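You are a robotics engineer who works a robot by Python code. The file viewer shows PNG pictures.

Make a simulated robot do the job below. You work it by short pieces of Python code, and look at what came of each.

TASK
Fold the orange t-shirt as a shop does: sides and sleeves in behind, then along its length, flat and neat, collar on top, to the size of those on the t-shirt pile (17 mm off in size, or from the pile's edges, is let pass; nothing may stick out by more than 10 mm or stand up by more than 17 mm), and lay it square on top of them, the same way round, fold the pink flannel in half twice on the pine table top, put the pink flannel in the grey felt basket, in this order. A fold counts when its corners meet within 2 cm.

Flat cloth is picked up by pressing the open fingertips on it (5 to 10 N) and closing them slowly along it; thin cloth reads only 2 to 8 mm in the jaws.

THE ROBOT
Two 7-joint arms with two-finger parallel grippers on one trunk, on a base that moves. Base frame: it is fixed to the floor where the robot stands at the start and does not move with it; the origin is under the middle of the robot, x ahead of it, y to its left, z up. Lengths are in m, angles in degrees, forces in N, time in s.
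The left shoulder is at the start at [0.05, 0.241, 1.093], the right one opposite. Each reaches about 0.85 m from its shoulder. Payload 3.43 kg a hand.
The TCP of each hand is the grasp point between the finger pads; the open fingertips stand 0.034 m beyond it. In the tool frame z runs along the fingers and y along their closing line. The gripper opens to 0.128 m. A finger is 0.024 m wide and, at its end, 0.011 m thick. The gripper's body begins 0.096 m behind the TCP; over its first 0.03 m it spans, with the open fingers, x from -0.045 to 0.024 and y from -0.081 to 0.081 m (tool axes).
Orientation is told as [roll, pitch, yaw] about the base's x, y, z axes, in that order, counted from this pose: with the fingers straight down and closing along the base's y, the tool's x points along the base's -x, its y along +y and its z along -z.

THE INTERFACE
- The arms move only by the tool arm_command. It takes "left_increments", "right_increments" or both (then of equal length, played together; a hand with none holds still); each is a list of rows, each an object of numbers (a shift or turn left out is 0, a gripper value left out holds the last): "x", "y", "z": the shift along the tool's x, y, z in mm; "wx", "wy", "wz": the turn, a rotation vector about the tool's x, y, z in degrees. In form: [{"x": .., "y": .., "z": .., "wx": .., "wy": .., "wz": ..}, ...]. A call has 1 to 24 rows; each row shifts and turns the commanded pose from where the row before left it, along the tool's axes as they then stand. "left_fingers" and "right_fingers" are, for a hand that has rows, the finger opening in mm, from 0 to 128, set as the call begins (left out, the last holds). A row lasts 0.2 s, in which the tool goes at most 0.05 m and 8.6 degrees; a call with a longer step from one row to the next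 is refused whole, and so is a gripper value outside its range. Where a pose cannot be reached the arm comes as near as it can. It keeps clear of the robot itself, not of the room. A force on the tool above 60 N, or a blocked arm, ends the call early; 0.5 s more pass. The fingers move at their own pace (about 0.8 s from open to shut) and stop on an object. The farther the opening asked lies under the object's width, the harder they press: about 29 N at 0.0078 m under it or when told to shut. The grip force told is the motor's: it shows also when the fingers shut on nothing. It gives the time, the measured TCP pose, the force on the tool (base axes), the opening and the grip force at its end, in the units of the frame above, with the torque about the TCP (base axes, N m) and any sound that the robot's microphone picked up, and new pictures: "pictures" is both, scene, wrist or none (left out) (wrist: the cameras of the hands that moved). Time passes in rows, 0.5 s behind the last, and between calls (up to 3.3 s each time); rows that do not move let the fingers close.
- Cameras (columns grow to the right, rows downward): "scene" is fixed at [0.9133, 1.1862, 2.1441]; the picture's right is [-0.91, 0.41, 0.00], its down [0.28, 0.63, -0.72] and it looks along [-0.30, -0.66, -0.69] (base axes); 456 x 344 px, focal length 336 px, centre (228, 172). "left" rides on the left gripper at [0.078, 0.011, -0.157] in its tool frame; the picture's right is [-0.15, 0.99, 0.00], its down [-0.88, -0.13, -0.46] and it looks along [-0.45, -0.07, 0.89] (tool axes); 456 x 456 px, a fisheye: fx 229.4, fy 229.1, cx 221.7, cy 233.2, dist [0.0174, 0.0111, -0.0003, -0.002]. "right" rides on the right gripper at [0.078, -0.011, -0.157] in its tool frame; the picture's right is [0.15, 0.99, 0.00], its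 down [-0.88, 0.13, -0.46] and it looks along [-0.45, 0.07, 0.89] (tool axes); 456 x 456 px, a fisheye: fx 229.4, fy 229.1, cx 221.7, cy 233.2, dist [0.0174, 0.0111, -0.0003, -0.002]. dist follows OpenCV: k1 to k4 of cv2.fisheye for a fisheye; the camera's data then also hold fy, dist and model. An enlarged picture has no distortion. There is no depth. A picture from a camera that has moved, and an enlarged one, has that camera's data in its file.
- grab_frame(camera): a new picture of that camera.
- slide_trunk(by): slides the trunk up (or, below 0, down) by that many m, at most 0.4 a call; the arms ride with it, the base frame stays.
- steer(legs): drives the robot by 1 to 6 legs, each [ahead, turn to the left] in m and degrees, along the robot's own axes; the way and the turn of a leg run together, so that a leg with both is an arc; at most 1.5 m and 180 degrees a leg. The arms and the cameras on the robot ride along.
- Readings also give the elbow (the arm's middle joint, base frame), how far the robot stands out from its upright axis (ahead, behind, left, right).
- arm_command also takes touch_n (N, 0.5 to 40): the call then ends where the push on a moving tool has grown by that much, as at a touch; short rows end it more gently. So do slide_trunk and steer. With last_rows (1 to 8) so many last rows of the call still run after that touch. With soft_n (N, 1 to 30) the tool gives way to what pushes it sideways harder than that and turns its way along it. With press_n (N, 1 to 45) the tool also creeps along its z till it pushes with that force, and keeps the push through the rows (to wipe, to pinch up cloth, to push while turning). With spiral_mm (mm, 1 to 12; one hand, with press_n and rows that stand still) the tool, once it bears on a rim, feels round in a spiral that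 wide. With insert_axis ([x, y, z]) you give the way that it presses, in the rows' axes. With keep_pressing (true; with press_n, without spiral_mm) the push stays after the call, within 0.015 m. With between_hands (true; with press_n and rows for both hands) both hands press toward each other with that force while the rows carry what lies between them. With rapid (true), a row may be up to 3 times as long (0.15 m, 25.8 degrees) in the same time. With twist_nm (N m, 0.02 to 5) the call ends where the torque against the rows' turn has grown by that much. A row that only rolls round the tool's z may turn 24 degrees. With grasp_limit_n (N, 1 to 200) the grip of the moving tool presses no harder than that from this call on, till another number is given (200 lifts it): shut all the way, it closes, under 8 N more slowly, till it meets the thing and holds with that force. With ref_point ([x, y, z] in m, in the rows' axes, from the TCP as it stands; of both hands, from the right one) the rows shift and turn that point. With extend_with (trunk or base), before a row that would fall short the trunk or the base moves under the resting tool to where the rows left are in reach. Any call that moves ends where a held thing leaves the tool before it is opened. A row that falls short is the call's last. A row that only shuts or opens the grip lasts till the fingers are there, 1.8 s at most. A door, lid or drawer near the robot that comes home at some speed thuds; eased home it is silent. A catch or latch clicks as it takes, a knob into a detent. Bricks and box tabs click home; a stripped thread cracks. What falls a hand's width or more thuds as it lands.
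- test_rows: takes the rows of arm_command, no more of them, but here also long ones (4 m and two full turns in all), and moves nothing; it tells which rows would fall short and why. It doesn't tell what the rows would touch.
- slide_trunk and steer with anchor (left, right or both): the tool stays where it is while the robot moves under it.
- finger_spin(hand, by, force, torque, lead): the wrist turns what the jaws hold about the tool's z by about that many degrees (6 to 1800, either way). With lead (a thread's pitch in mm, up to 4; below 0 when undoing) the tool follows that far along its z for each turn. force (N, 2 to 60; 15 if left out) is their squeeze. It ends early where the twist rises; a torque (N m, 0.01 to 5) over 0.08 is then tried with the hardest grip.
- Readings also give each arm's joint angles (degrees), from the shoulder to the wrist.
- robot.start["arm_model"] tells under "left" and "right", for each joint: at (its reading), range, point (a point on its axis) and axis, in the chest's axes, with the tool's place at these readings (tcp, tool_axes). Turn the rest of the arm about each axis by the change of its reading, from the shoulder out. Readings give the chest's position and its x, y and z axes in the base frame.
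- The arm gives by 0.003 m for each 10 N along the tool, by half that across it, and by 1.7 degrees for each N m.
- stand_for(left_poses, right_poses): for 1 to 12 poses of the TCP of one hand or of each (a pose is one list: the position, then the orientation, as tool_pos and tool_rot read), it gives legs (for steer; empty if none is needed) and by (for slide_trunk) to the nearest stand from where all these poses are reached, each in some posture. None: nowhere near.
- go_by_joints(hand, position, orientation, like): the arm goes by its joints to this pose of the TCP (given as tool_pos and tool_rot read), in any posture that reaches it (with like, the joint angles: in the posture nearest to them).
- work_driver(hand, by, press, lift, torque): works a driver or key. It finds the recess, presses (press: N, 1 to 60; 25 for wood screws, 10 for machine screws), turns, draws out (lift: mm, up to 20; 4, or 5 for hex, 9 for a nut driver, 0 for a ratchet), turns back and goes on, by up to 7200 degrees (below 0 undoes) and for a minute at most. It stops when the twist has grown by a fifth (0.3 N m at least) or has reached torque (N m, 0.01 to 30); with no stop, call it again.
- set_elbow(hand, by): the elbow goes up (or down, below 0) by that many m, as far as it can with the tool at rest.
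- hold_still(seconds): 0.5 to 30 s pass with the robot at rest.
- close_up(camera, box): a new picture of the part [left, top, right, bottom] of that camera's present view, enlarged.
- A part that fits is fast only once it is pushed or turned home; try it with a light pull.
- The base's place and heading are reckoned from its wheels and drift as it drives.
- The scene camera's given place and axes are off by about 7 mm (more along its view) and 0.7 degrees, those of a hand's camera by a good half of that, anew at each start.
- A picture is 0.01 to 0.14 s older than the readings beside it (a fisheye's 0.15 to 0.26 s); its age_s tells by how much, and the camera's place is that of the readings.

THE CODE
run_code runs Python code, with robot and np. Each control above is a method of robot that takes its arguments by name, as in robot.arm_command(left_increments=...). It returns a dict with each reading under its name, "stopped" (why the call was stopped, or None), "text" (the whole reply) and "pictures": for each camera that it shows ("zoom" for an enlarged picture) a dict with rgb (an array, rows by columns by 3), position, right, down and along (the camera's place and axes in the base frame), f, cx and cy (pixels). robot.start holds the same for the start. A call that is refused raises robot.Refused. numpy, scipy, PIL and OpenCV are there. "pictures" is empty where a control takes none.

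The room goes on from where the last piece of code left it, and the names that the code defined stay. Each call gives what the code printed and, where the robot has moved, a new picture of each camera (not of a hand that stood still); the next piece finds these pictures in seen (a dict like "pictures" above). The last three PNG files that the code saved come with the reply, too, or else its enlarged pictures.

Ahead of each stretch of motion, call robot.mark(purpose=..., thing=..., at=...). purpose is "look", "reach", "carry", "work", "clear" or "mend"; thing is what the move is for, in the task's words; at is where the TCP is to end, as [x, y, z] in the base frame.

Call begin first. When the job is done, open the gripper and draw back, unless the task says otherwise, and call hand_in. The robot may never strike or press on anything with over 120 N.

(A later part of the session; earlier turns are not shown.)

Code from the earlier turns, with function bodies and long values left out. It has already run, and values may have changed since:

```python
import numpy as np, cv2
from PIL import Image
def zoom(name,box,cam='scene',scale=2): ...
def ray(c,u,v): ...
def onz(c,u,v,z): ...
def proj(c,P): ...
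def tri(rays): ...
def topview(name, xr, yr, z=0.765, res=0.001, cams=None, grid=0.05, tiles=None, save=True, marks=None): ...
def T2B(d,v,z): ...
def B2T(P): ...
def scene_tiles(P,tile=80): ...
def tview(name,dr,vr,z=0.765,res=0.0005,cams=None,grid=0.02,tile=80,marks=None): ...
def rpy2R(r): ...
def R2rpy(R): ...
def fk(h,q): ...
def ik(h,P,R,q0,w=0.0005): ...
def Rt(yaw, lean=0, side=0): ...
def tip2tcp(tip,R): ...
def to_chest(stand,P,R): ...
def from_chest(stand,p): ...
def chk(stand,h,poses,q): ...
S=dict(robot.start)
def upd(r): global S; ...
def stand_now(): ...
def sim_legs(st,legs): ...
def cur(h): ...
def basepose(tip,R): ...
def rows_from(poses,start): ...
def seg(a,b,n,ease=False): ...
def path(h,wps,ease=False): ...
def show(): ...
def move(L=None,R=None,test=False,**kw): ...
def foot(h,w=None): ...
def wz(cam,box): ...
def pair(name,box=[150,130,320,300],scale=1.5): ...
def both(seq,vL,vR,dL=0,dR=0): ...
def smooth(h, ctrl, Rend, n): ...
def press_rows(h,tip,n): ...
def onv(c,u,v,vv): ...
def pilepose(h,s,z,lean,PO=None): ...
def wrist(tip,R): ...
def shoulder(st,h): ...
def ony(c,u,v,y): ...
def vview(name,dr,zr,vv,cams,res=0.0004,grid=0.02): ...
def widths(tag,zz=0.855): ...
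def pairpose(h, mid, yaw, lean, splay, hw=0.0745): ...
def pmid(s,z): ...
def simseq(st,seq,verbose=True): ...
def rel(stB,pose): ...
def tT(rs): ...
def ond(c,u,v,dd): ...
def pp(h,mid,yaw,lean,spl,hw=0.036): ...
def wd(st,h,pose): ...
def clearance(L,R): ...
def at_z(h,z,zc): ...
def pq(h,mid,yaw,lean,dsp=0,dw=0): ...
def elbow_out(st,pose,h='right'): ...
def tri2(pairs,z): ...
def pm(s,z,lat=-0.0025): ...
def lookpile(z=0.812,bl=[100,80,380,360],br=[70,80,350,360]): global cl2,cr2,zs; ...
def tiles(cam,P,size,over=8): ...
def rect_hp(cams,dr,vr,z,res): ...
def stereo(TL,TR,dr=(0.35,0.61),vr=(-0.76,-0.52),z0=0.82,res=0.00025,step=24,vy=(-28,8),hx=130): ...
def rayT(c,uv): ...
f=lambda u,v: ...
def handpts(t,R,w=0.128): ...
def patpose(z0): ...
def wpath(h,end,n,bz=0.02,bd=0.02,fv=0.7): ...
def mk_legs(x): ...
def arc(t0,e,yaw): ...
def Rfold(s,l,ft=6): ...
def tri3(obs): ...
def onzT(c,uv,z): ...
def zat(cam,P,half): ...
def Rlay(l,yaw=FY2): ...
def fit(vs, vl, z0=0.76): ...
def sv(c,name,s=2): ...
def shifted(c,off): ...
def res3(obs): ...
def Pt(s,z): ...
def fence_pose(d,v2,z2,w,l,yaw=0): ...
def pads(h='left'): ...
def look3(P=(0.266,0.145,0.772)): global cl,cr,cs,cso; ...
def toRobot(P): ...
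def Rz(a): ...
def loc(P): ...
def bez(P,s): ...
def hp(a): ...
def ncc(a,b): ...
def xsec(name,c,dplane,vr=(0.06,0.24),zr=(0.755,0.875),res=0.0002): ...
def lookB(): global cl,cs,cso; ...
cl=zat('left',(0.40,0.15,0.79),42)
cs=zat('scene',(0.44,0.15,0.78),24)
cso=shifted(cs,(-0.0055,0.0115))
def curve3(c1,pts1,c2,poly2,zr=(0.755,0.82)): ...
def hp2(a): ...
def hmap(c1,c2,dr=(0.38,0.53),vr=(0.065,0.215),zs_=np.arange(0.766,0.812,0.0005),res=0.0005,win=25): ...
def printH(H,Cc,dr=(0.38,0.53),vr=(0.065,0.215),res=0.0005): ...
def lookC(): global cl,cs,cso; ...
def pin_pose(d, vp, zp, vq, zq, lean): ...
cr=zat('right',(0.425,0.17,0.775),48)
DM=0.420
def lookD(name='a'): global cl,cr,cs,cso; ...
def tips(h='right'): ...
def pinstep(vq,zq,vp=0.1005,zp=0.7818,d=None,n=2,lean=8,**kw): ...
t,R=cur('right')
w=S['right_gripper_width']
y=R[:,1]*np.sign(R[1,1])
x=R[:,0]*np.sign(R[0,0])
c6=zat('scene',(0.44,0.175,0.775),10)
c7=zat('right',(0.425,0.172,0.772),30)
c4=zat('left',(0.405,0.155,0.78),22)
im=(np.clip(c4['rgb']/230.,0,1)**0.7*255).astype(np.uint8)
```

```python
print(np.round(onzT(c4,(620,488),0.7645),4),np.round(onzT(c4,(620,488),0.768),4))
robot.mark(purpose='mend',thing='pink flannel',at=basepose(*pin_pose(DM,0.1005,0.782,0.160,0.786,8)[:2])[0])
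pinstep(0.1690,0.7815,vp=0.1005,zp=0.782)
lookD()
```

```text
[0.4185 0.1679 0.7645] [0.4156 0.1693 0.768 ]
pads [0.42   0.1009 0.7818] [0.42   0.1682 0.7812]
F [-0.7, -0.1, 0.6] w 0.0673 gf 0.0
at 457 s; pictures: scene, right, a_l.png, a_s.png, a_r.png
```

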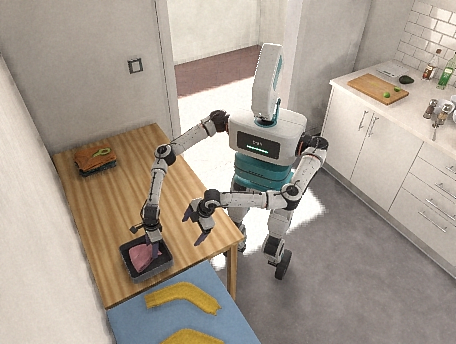

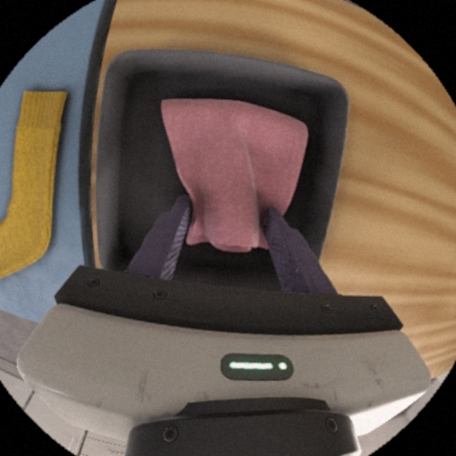

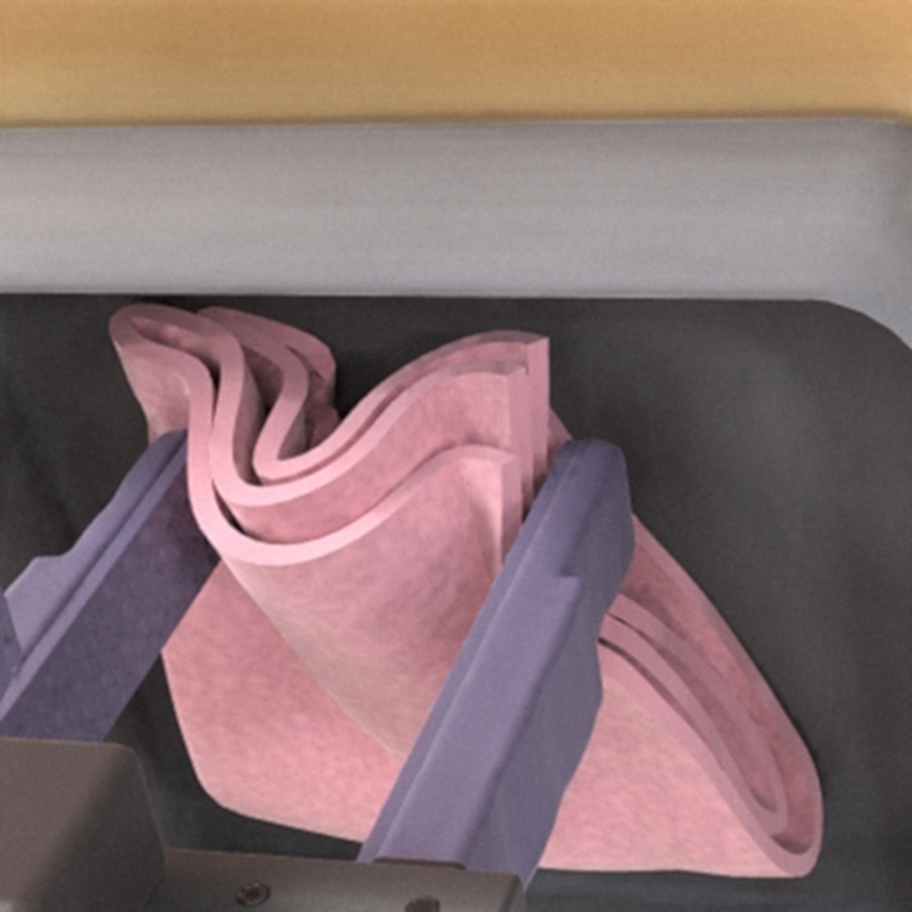

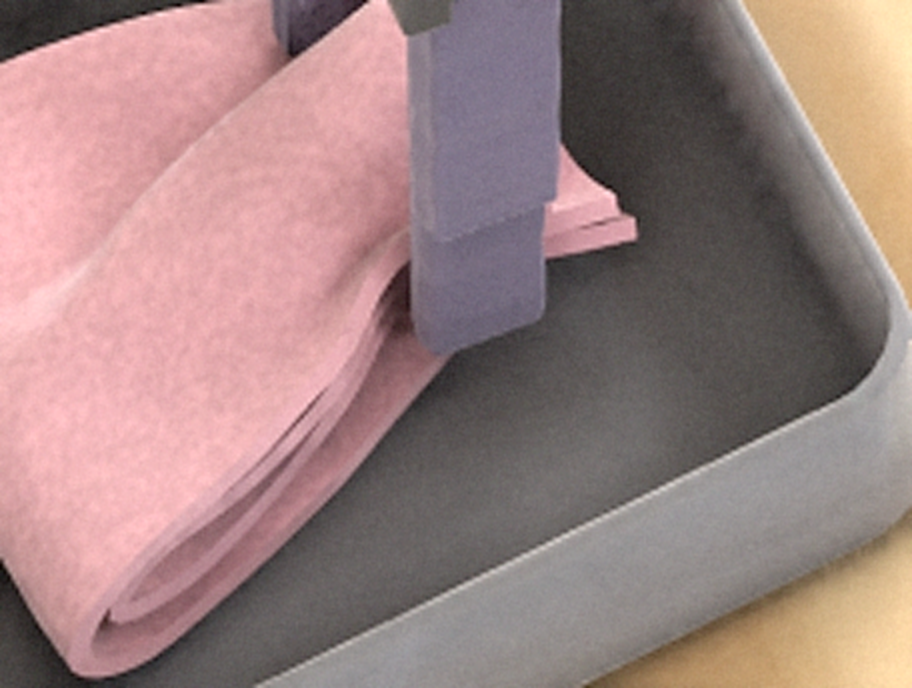

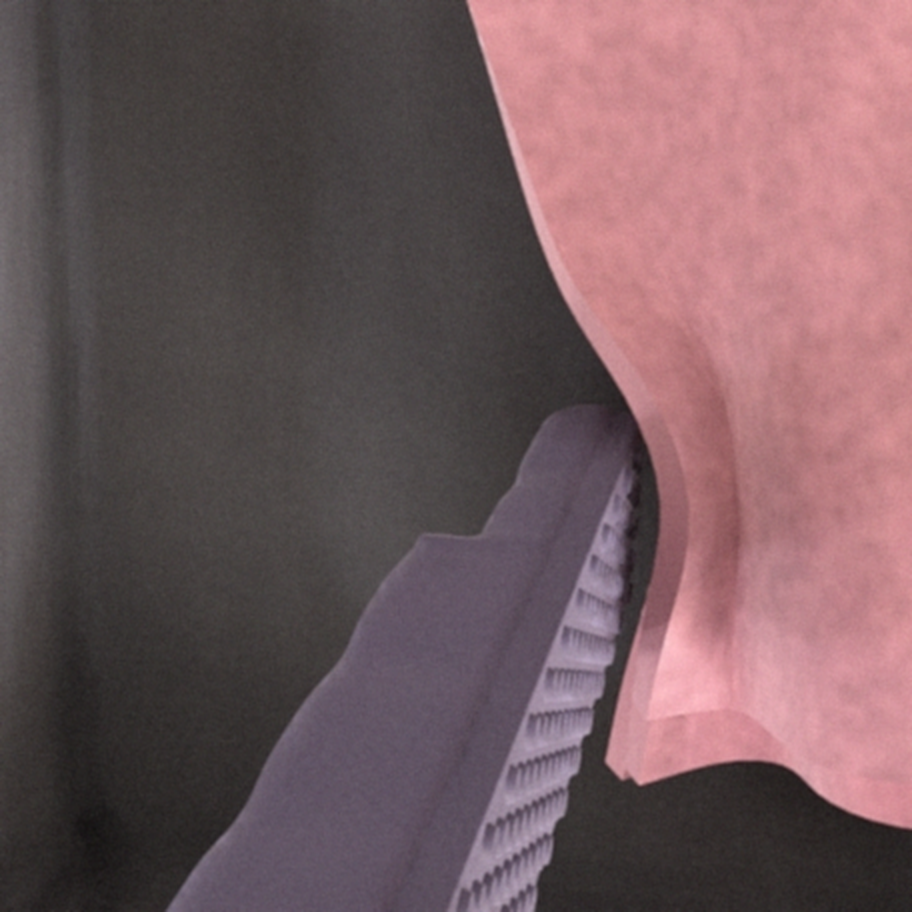

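```python
def Dedge(pl,ps):
    for uv in pl: print('l',uv,np.round(onzT(cl,uv,0.7645),4),np.round(onzT(cl,uv,0.768),4))
    for uv in ps: print('s',uv,np.round(onzT(cso,uv,0.7645)+[0,0.005,0],4))
Dedge([(552,410),(570,440),(635,515),(700,595),(760,680)],[(340,482),(400,412),(452,355)])
pinstep(0.1595,0.7855,vp=0.1005,zp=0.782)
lookD()
```

```text
l (552, 410) [0.4118 0.1628 0.7645] [0.409  0.1642 0.768 ]
l (570, 440) [0.4187 0.1651 0.7645] [0.4158 0.1665 0.768 ]
l (635, 515) [0.4361 0.1751 0.7645] [0.433  0.1764 0.768 ]
l (700, 595) [0.4554 0.1854 0.7645] [0.4522 0.1866 0.768 ]
l (760, 680) [0.4772 0.1949 0.7645] [0.4737 0.196  0.768 ]
s (340, 482) [0.4544 0.1835 0.7645]
s (400, 412) [0.4385 0.175  0.7645]
s (452, 355) [0.425  0.1683 0.7645]
pads [0.4203 0.1003 0.7824] [0.4203 0.1596 0.7861]
F [-0.2, 0.0, 1.4] w 0.0594 gf 0.3
at 458 s; pictures: scene, right, a_l.png, a_s.png, a_r.png
```

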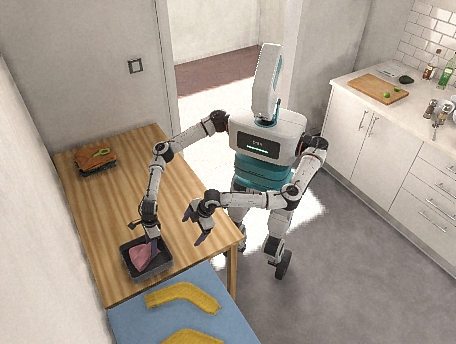

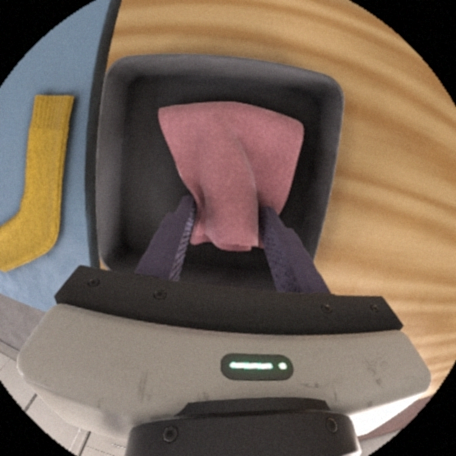

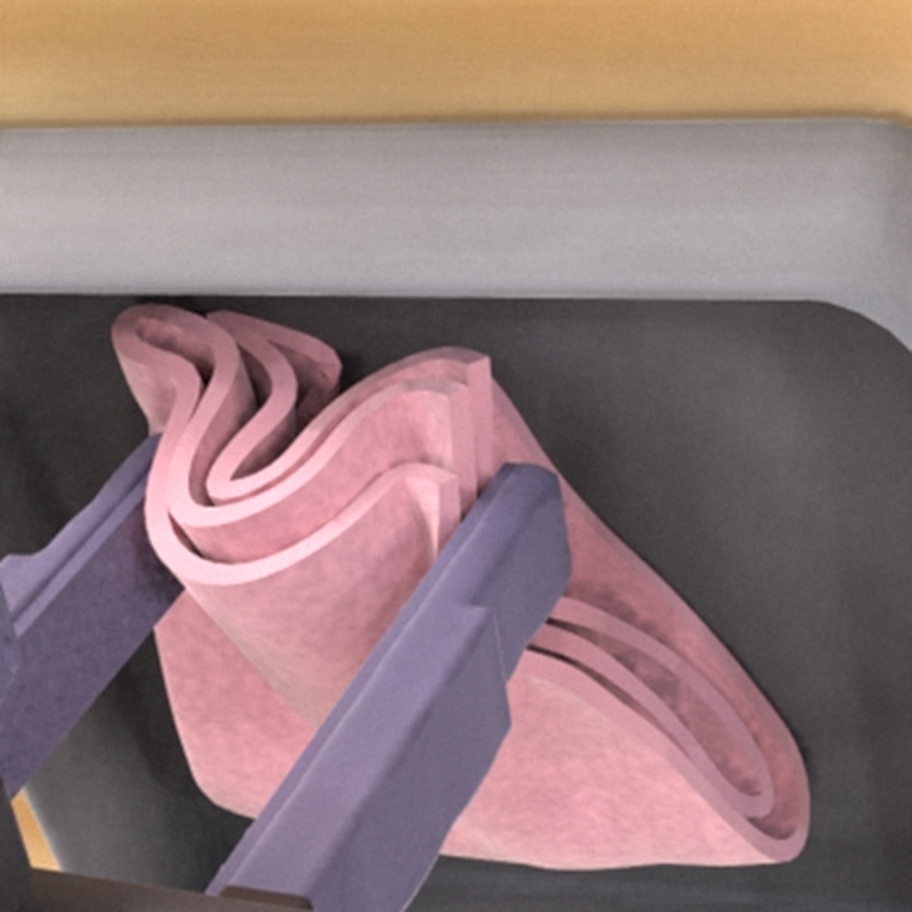

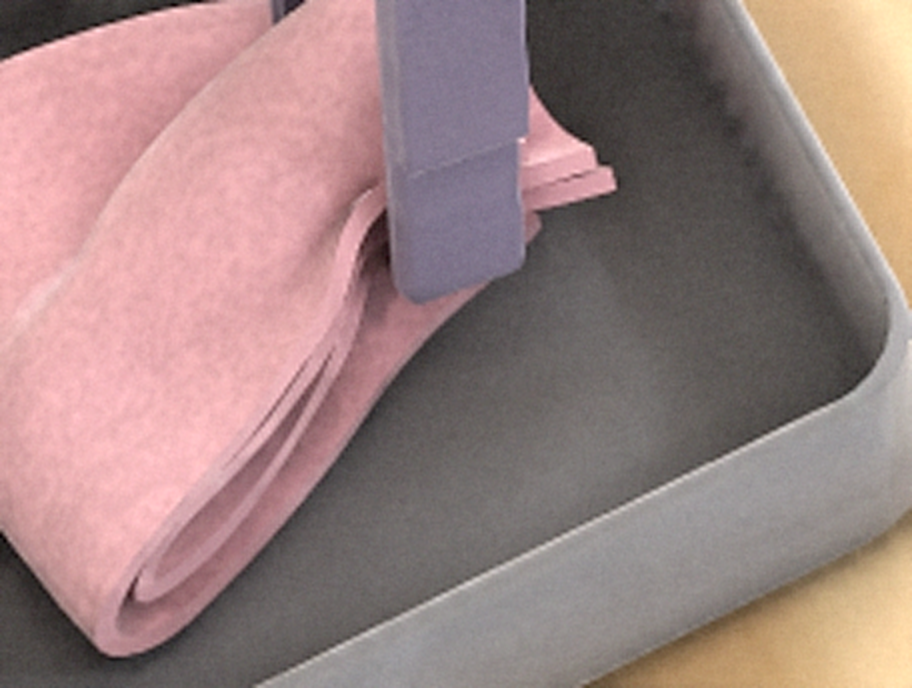

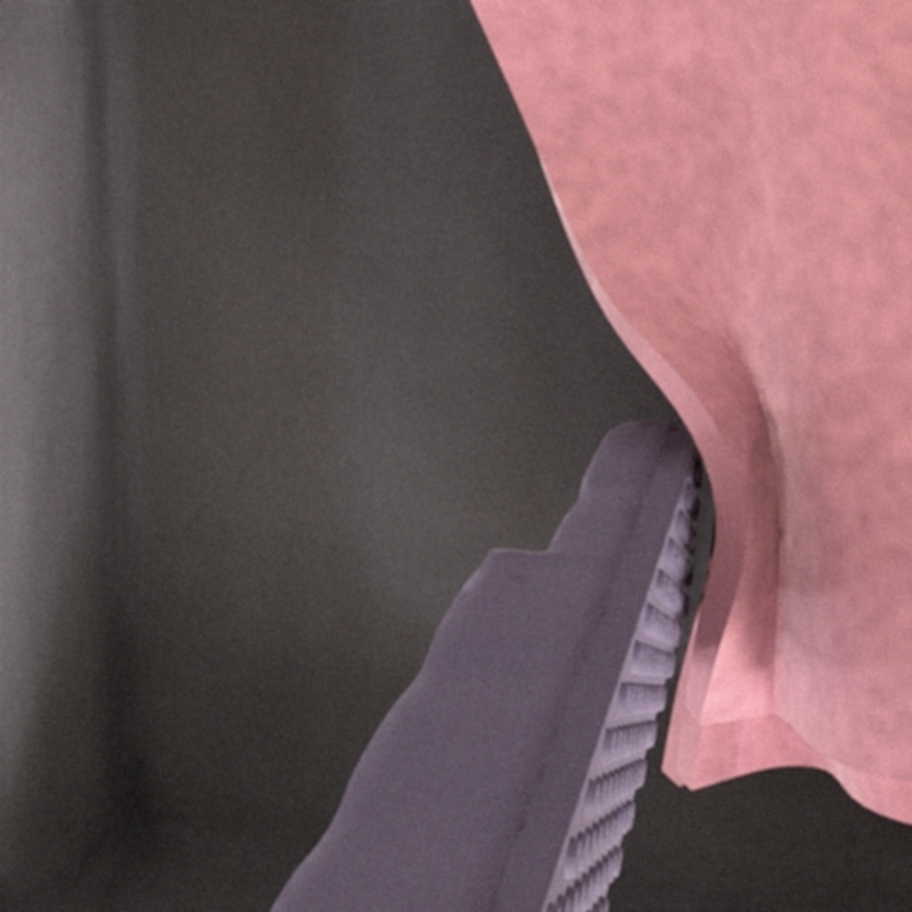

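```python
Dedge([(493,378),(525,425),(557,470),(600,520),(650,572),(700,625),(760,690)],[(300,510),(360,425),(400,370),(440,325),(490,283),(540,230)])
print('C',res3([(cl,(490,357)),(cr,(662,770))]))
for uv in [(715,520),(710,560)]: print(np.round(onzT(cr,uv,0.767),4))
```

```text
l (493, 378) [0.4049 0.1529 0.7645] [0.4021 0.1545 0.768 ]
l (525, 425) [0.4155 0.1572 0.7645] [0.4126 0.1587 0.768 ]
l (557, 470) [0.4259 0.1617 0.7645] [0.4229 0.1632 0.768 ]
l (600, 520) [0.4377 0.1683 0.7645] [0.4346 0.1697 0.768 ]
l (650, 572) [0.4501 0.1764 0.7645] [0.4469 0.1778 0.768 ]
l (700, 625) [0.4632 0.1847 0.7645] [0.4598 0.186  0.768 ]
l (760, 690) [0.4797 0.195  0.7645] [0.4762 0.1961 0.768 ]
s (300, 510) [0.4633 0.1852 0.7645]
s (360, 425) [0.4463 0.1736 0.7645]
s (400, 370) [0.435  0.1662 0.7645]
s (440, 325) [0.4244 0.1607 0.7645]
s (490, 283) [0.4123 0.1569 0.7645]
s (540, 230) [0.3991 0.1506 0.7645]
C (array([0.387 , 0.1609, 0.7815]), array([0.0001, 0.0001]))
[0.4176 0.1595 0.767 ]
[0.4121 0.1596 0.767 ]
at 458 s; pictures: none, as the robot has not moved
```

```python
t1,R1,w1,s1=pin_pose(0.429,0.1005,0.7822,0.1555,0.783,8)
t2,R2,w2,s2=pin_pose(0.429,0.1005,0.7815,0.1545,0.7705,8)
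print(w1,w2,s1,s2,wd(stand_now(),'right',(t2,R2)))
robot.mark(purpose='mend',thing='pink flannel',at=basepose(t2,R2)[0])
P=path('right',[(t1,R1,2),(t2,R2,4)]); P+=[P[-1]]*2
move(R=P,test=True)
move(R=P,right_fingers=w1*1000); tips()
lookD()
```

```text
0.055005817874112184 0.05510898293381941 0.8333343902814324 -11.513831184487023 0.5829310041111118
every row is in reach
["right joints allow a turn about the tool's z of: [300.0, -50.0]", 'stops so far: 1']
left tip [0.2621 0.2503 0.9551] rpy [-17.5 -15.2   5. ] w 0.1096 gf 0.1 F [-0.9, 0.7, 1.7] q [86.0, 0.4, -81.5, 62.1, 89.7, -73.7, 28.9] elb [-0.088  0.443  1.177]
right tip [0.429  0.1276 0.7754] rpy [  11.6    7.9 -178.4] w 0.0545 gf 0.1 F [-0.3, 1.2, 1.2] q [72.3, 23.2, -84.9, 43.2, 66.9, -81.7, -123.9] elb [ 0.206 -0.045  1.109]
stand [-0.262  0.058 33.9    1.196] clock 460.2
pads [0.429  0.1009 0.7808] [0.429  0.1543 0.77  ]
at 460 s; pictures: scene, right, a_l.png, a_s.png, a_r.png
```

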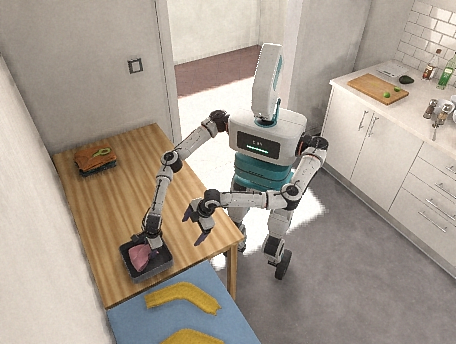

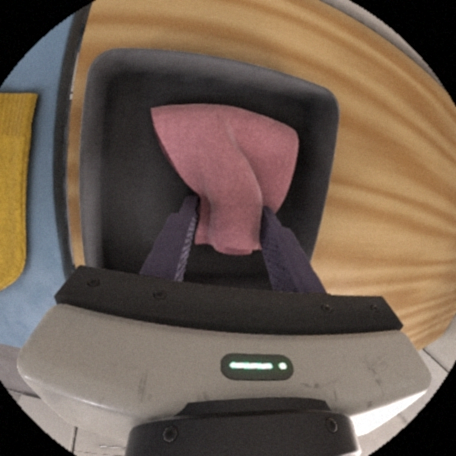

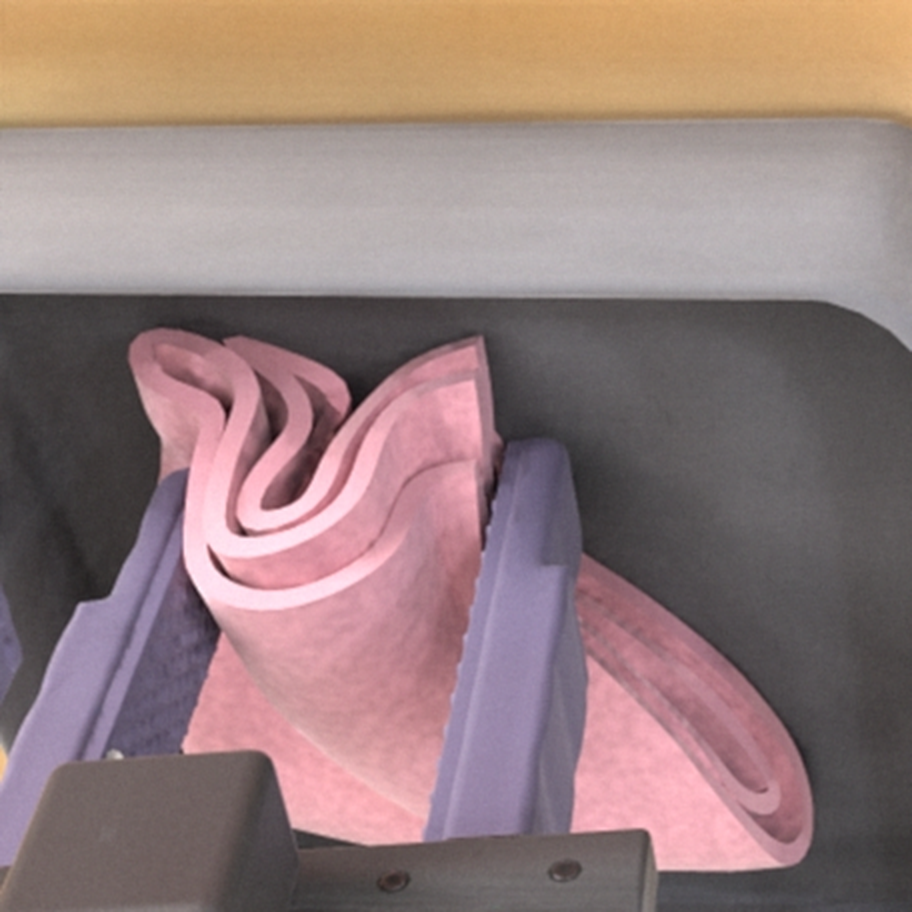

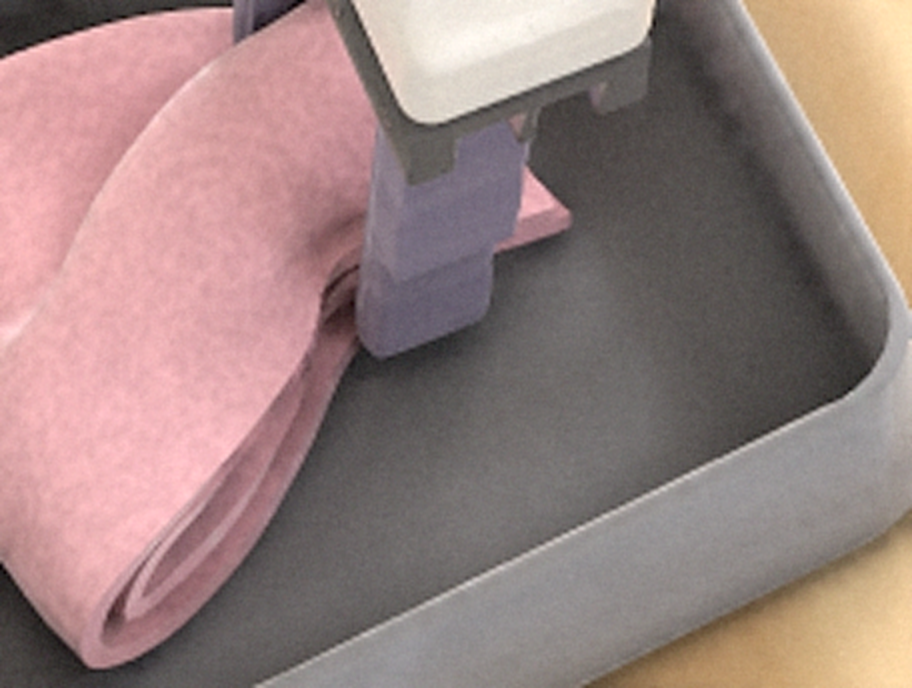

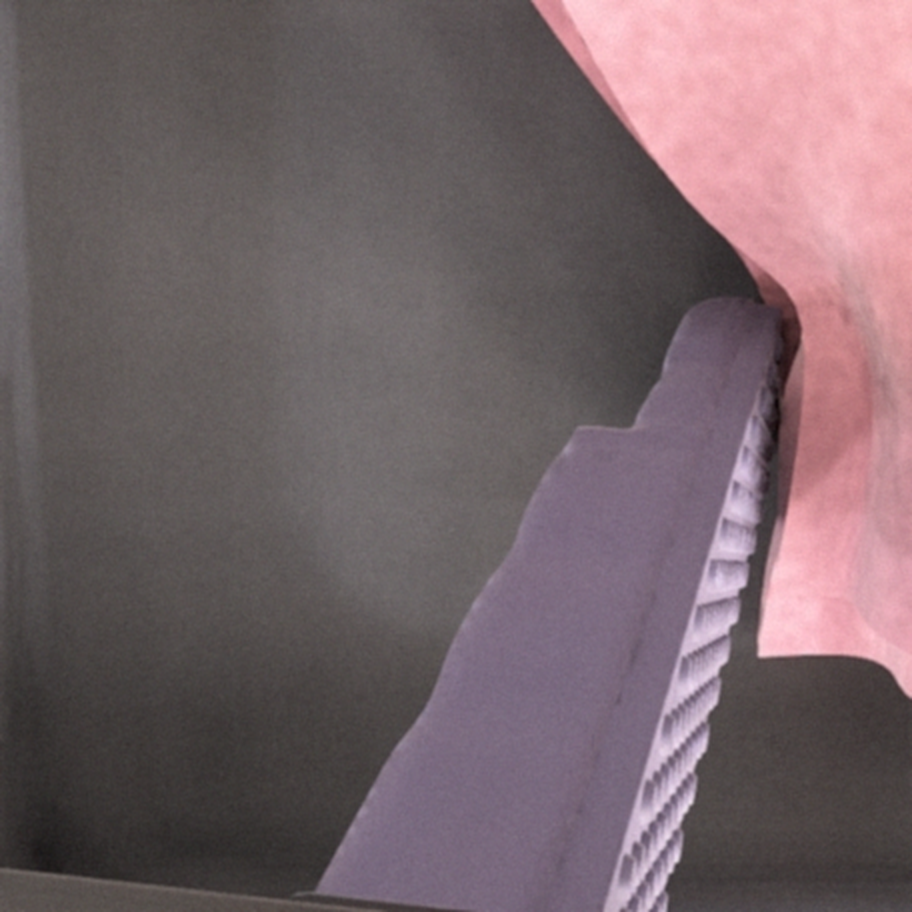

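```python
xsec('b_x',cl,0.402)
print('A',res3([(cl,(478,462)),(cr,(758,657))]))
robot.mark(purpose='mend',thing='pink flannel',at=basepose(*pin_pose(0.429,0.101,0.7812,0.166,0.770,8)[:2])[0])
pinstep(0.1655,0.7700,vp=0.101,zp=0.7812,d=0.429,n=1)
lookD()
```

```text
A (array([0.4046, 0.1565, 0.7887]), array([0.0008, 0.0008]))
pads [0.4286 0.1013 0.7814] [0.4285 0.1658 0.7699]
F [-0.6, 0.0, 0.0] w 0.0655 gf 0.1
at 461 s; pictures: scene, right, a_l.png, a_s.png, a_r.png
```

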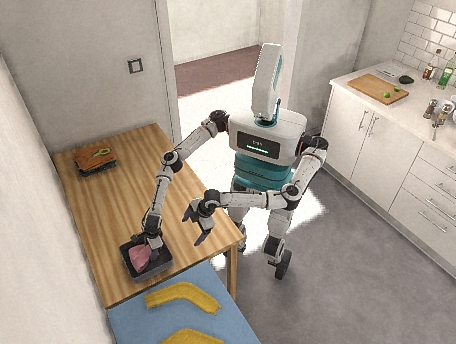

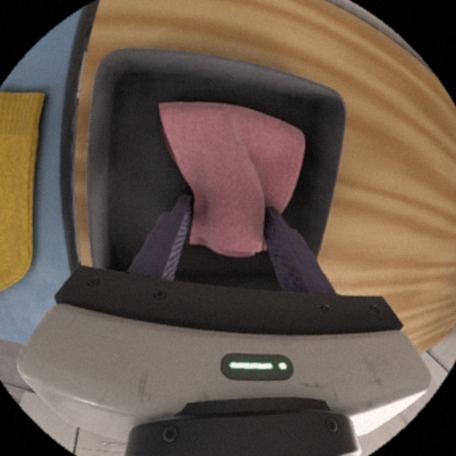

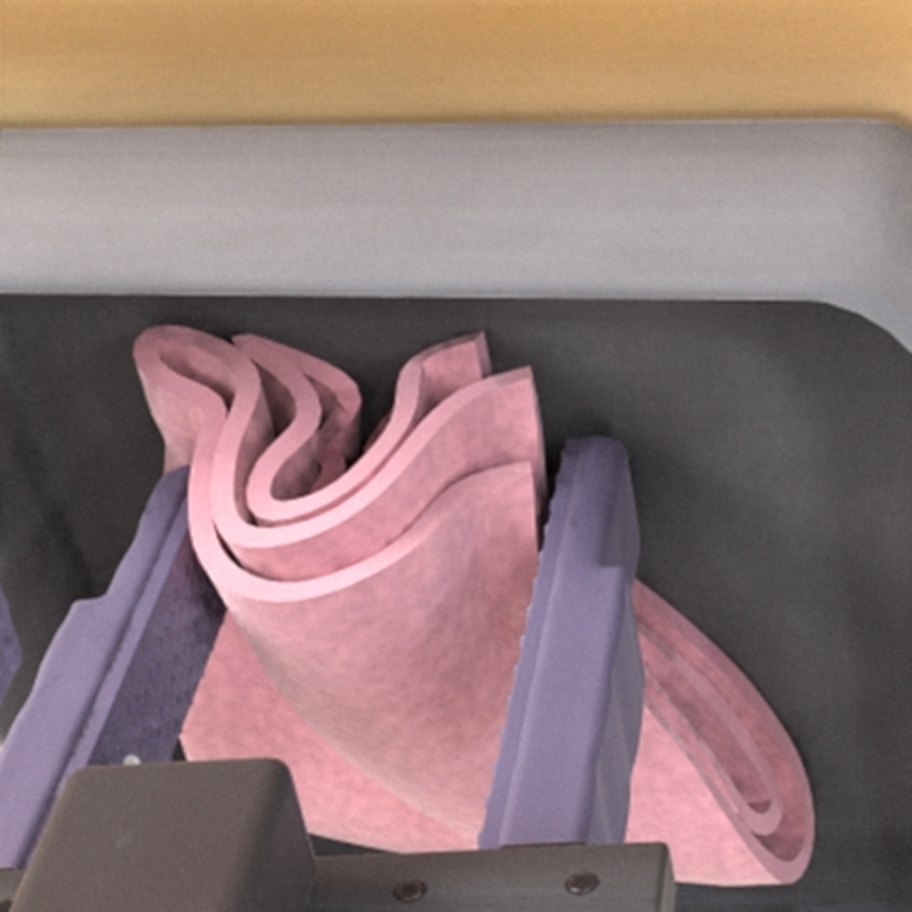

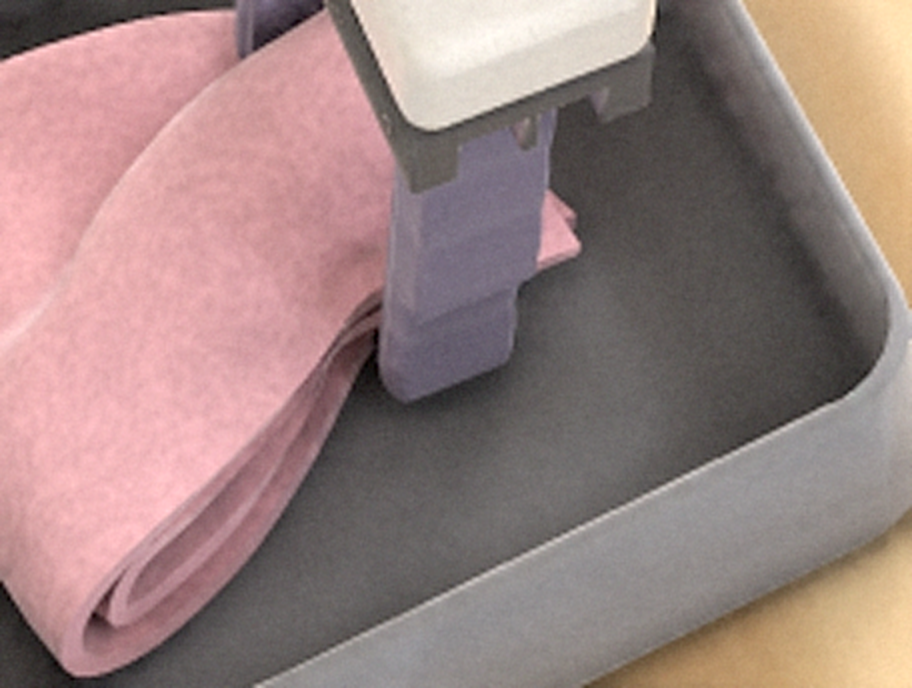

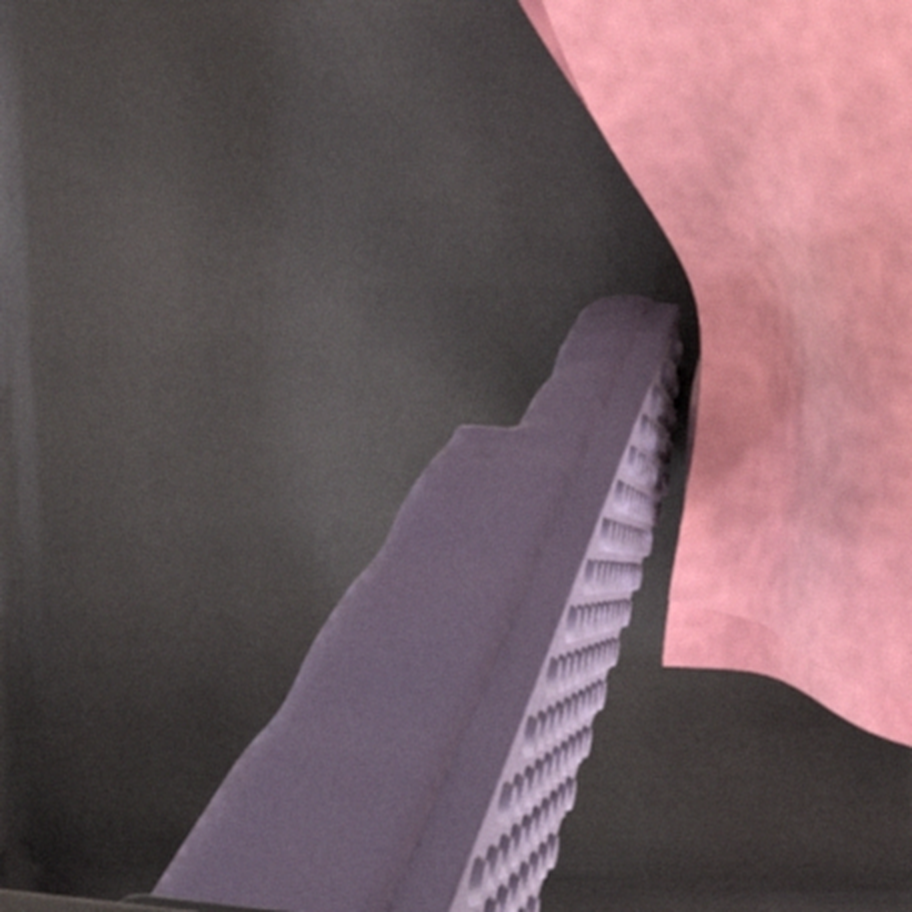

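```python
print('A',res3([(cl,(530,463)),(cr,(663,666))]))
print('B',res3([(cl,(530,368)),(shifted(cs,(-0.0055,0.0165)),(580,245))]))
print('C',res3([(cl,(484,334)),(shifted(cs,(-0.0055,0.0165)),(577,213))]))
for uv,z in [((135,350),0.781),((165,470),0.78),((235,338),0.77),((300,362),0.766),((358,395),0.768),((280,598),0.815),((280,515),0.80)]:
    print(uv,np.round(onzT(cl,uv,z),4))
c8=zat('right',(0.45,0.13,0.78),100); sv(c8,'b_r')
c4=zat('left',(0.405,0.125,0.785),26); im=(np.clip(c4['rgb']/230.,0,1)**0.8*255).astype(np.uint8); Image.fromarray(im).resize((912,912),Image.LANCZOS).save('b_l.png')
xsec('b_x',c4,0.400,vr=(0.06,0.20),zr=(0.755,0.84),res=0.00016)
```

```text
A (array([0.4038, 0.1664, 0.789 ]), array([0.0007, 0.0007]))
B (array([0.3948, 0.1644, 0.774 ]), array([0., 0.]))
C (array([0.3918, 0.1545, 0.7692]), array([0.0005, 0.0005]))
(135, 350) [0.3892 0.0925 0.781 ]
(165, 470) [0.4181 0.0897 0.78  ]
(235, 338) [0.3941 0.1066 0.77  ]
(300, 362) [0.4021 0.1161 0.766 ]
(358, 395) [0.4076 0.127  0.768 ]
(280, 598) [0.4156 0.1268 0.815 ]
(280, 515) [0.4097 0.1227 0.8   ]
at 461 s; pictures: b_r.png, b_l.png, b_x.png
```

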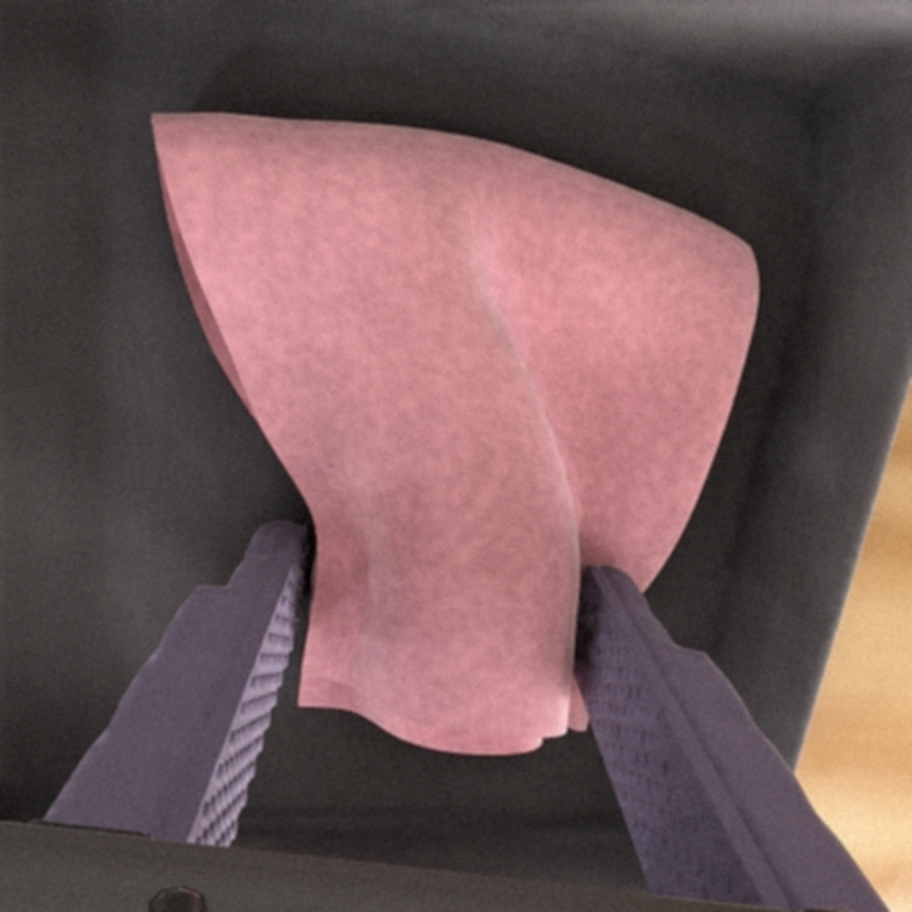

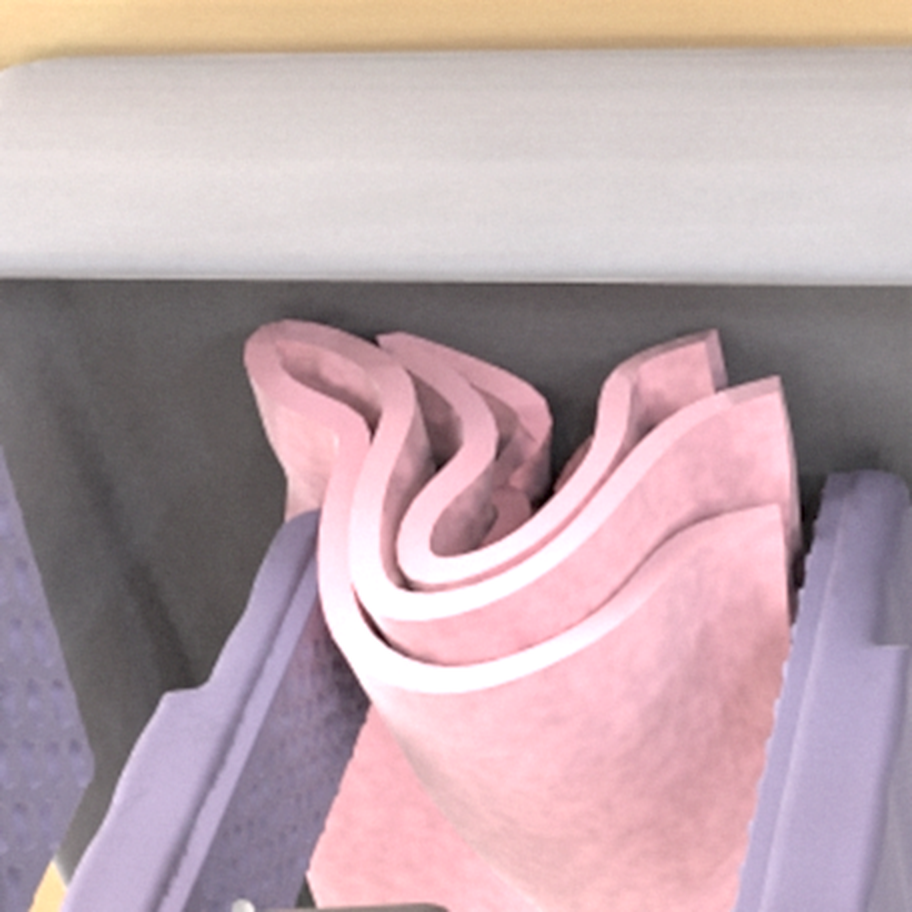

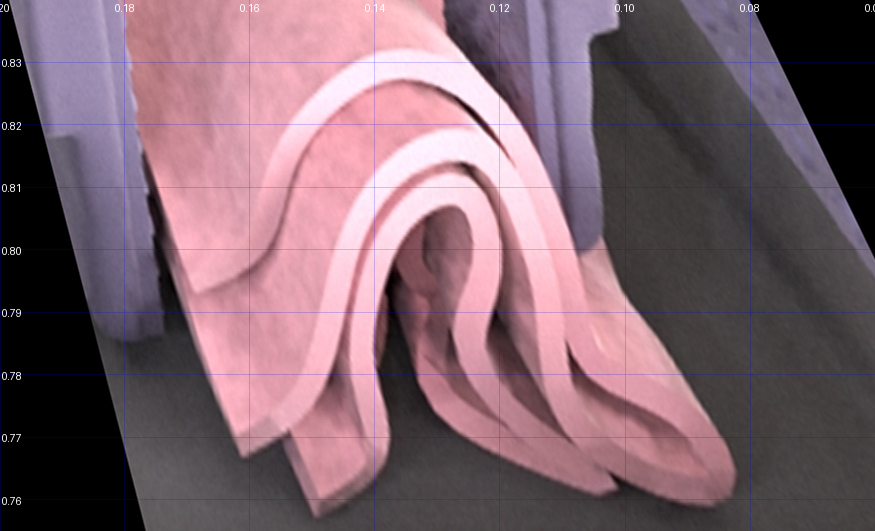

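```python
c1=zat('left',(0.45,0.14,0.79),44); c2=zat('right',(0.46,0.14,0.79),80)
zs_=np.arange(0.766,0.826,0.0005)
H,Cc=hmap(c1,c2,zs_=zs_,win=19); printH(H,Cc)
tview('b_t',(0.38,0.53),(0.06,0.22),z=0.783,res=0.0002,cams=[c2])
c6=zat('scene',(0.46,0.17,0.775),11); c6o=shifted(c6,(-0.0055,0.0165))
tview('b_t2',(0.38,0.53),(0.12,0.22),z=0.768,res=0.0002,cams=[c6o])
c4=zat('left',(0.47,0.18,0.775),20); im=(np.clip(c4['rgb']/230.,0,1)**0.8*255).astype(np.uint8); Image.fromarray(im).resize((912,912),Image.LANCZOS).save('b_l.png')
```

```text
205 195 185 175 165 155 145 135 125 115 105  95  85  75
0.520 784 783 783 771 798 799 801 803 776 780 779 779 816   .
0.510 766 785 776 813 811 812 816 818 822 812 776 825   .   .
0.500 766 792 825 816 821 805   . 789 789 786 786   . 799 774
0.490 766 792 791   . 802 825 804 793 811 781 784 814 778 782
0.480 789 785 789 790   . 807 805 793 798 823 782 785 789   .
0.470 818 787 782   .   .   . 807 811 802 819 785 784 799 816
0.460 825 781 823 809   .   . 808 809 816 825 790 810 825 789
0.450 804 803 784 774 767 801 810 811 773 785 793 813 802 804
0.440 808 784 781 768 793 794 783 813 775 820   . 816   . 769
0.430 814 779   . 782   . 794 806 815 799 804 784   . 816 777
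0.420 766   .   . 782 788 772 811 768 817 809 804   .   . 824
0.410   .   . 802 817 776 786   . 802 818 800 793 825 810   .
0.400 825   . 805 825 773 775 819 822   . 783 779 766 824 812
0.390 810 806 799   . 788 767 769 808 779 777 776 771 770 804
at 461 s; pictures: b_t.png, b_t2.png, b_l.png
```

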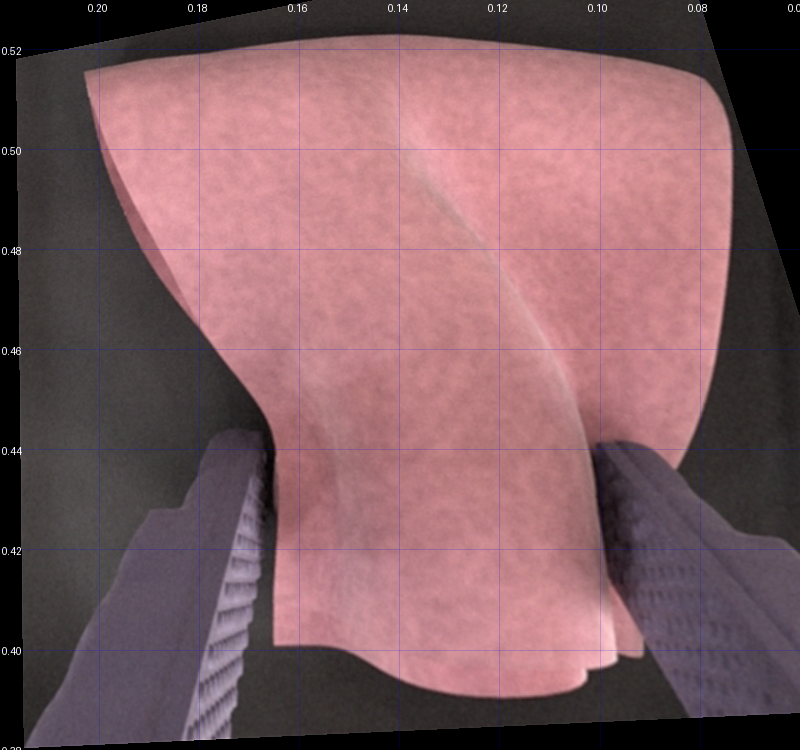

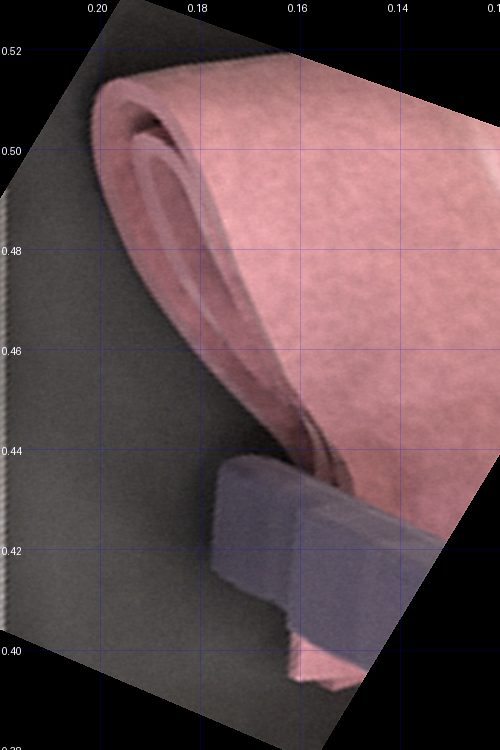

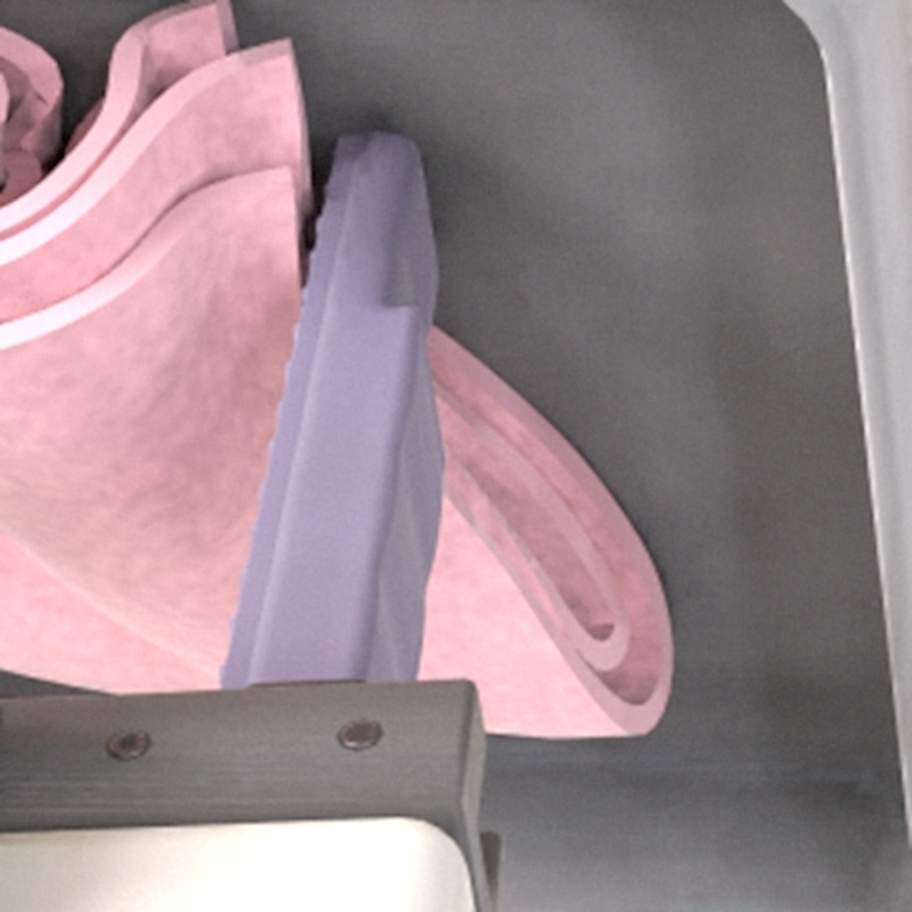

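```python
robot.mark(purpose='mend',thing='pink flannel',at=basepose(np.array([0.457,0.131,0.779]),Rt(180,8,0))[0])
t,R=cur('right')
ta,Ra,wa,_=pin_pose(0.429,0.1015,0.787,0.166,0.7755,8)
tb,Rb,wb,_=pin_pose(0.431,0.094,0.793,0.184,0.783,8)
tc=np.array([0.440,0.137,0.809]); Rc=Rt(180,8,0)
move(R=path('right',[(ta,Ra,1)]))
P=path('right',[(tb,Rb,1),(tb+[0.001,0,0.004],Rb,1),(tc,Rc,2),(np.array([0.455,0.134,0.811]),Rc,2)])
move(R=P,test=True)
move(R=P,right_fingers=90); tips()
lookD()
```

```text
["right joints allow a turn about the tool's z of: [300.0, -50.0]", 'stops so far: 1']
left tip [0.2621 0.2505 0.9549] rpy [-17.5 -15.2   5. ] w 0.1096 gf 0.0 F [-1.2, 0.9, 1.8] q [86.0, 0.4, -81.5, 62.1, 89.7, -73.7, 28.9] elb [-0.088  0.443  1.177]
right tip [0.4294 0.1336 0.781 ] rpy [  10.     8.3 -178.6] w 0.0655 gf 0.0 F [-0.6, -0.1, 0.4] q [72.6, 24.3, -84.2, 45.3, 66.9, -81.4, -123.1] elb [ 0.207 -0.05   1.111]
stand [-0.262  0.058 33.9    1.196] clock 461.7
every row is in reach
["right joints allow a turn about the tool's z of: [310.0, -40.0]", 'stops so far: 1']
left tip [0.2622 0.2505 0.9549] rpy [-17.5 -15.2   5. ] w 0.1096 gf 0.0 F [-0.9, 0.2, 2.3] q [86.0, 0.4, -81.5, 62.1, 89.7, -73.7, 29.0] elb [-0.088  0.443  1.177]
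right tip [0.4545 0.1338 0.8109] rpy [   0.     7.8 -179.9] w 0.0896 gf 0.0 F [0.2, -0.9, 1.5] q [73.4, 31.0, -78.5, 48.6, 71.3, -77.8, -128.1] elb [ 0.215 -0.085  1.121]
stand [-0.262  0.058 33.9    1.196] clock 463.2
pads [0.4545 0.089  0.8109] [0.4544 0.1786 0.8109]
at 463 s; pictures: scene, right, a_l.png, a_s.png, a_r.png
```

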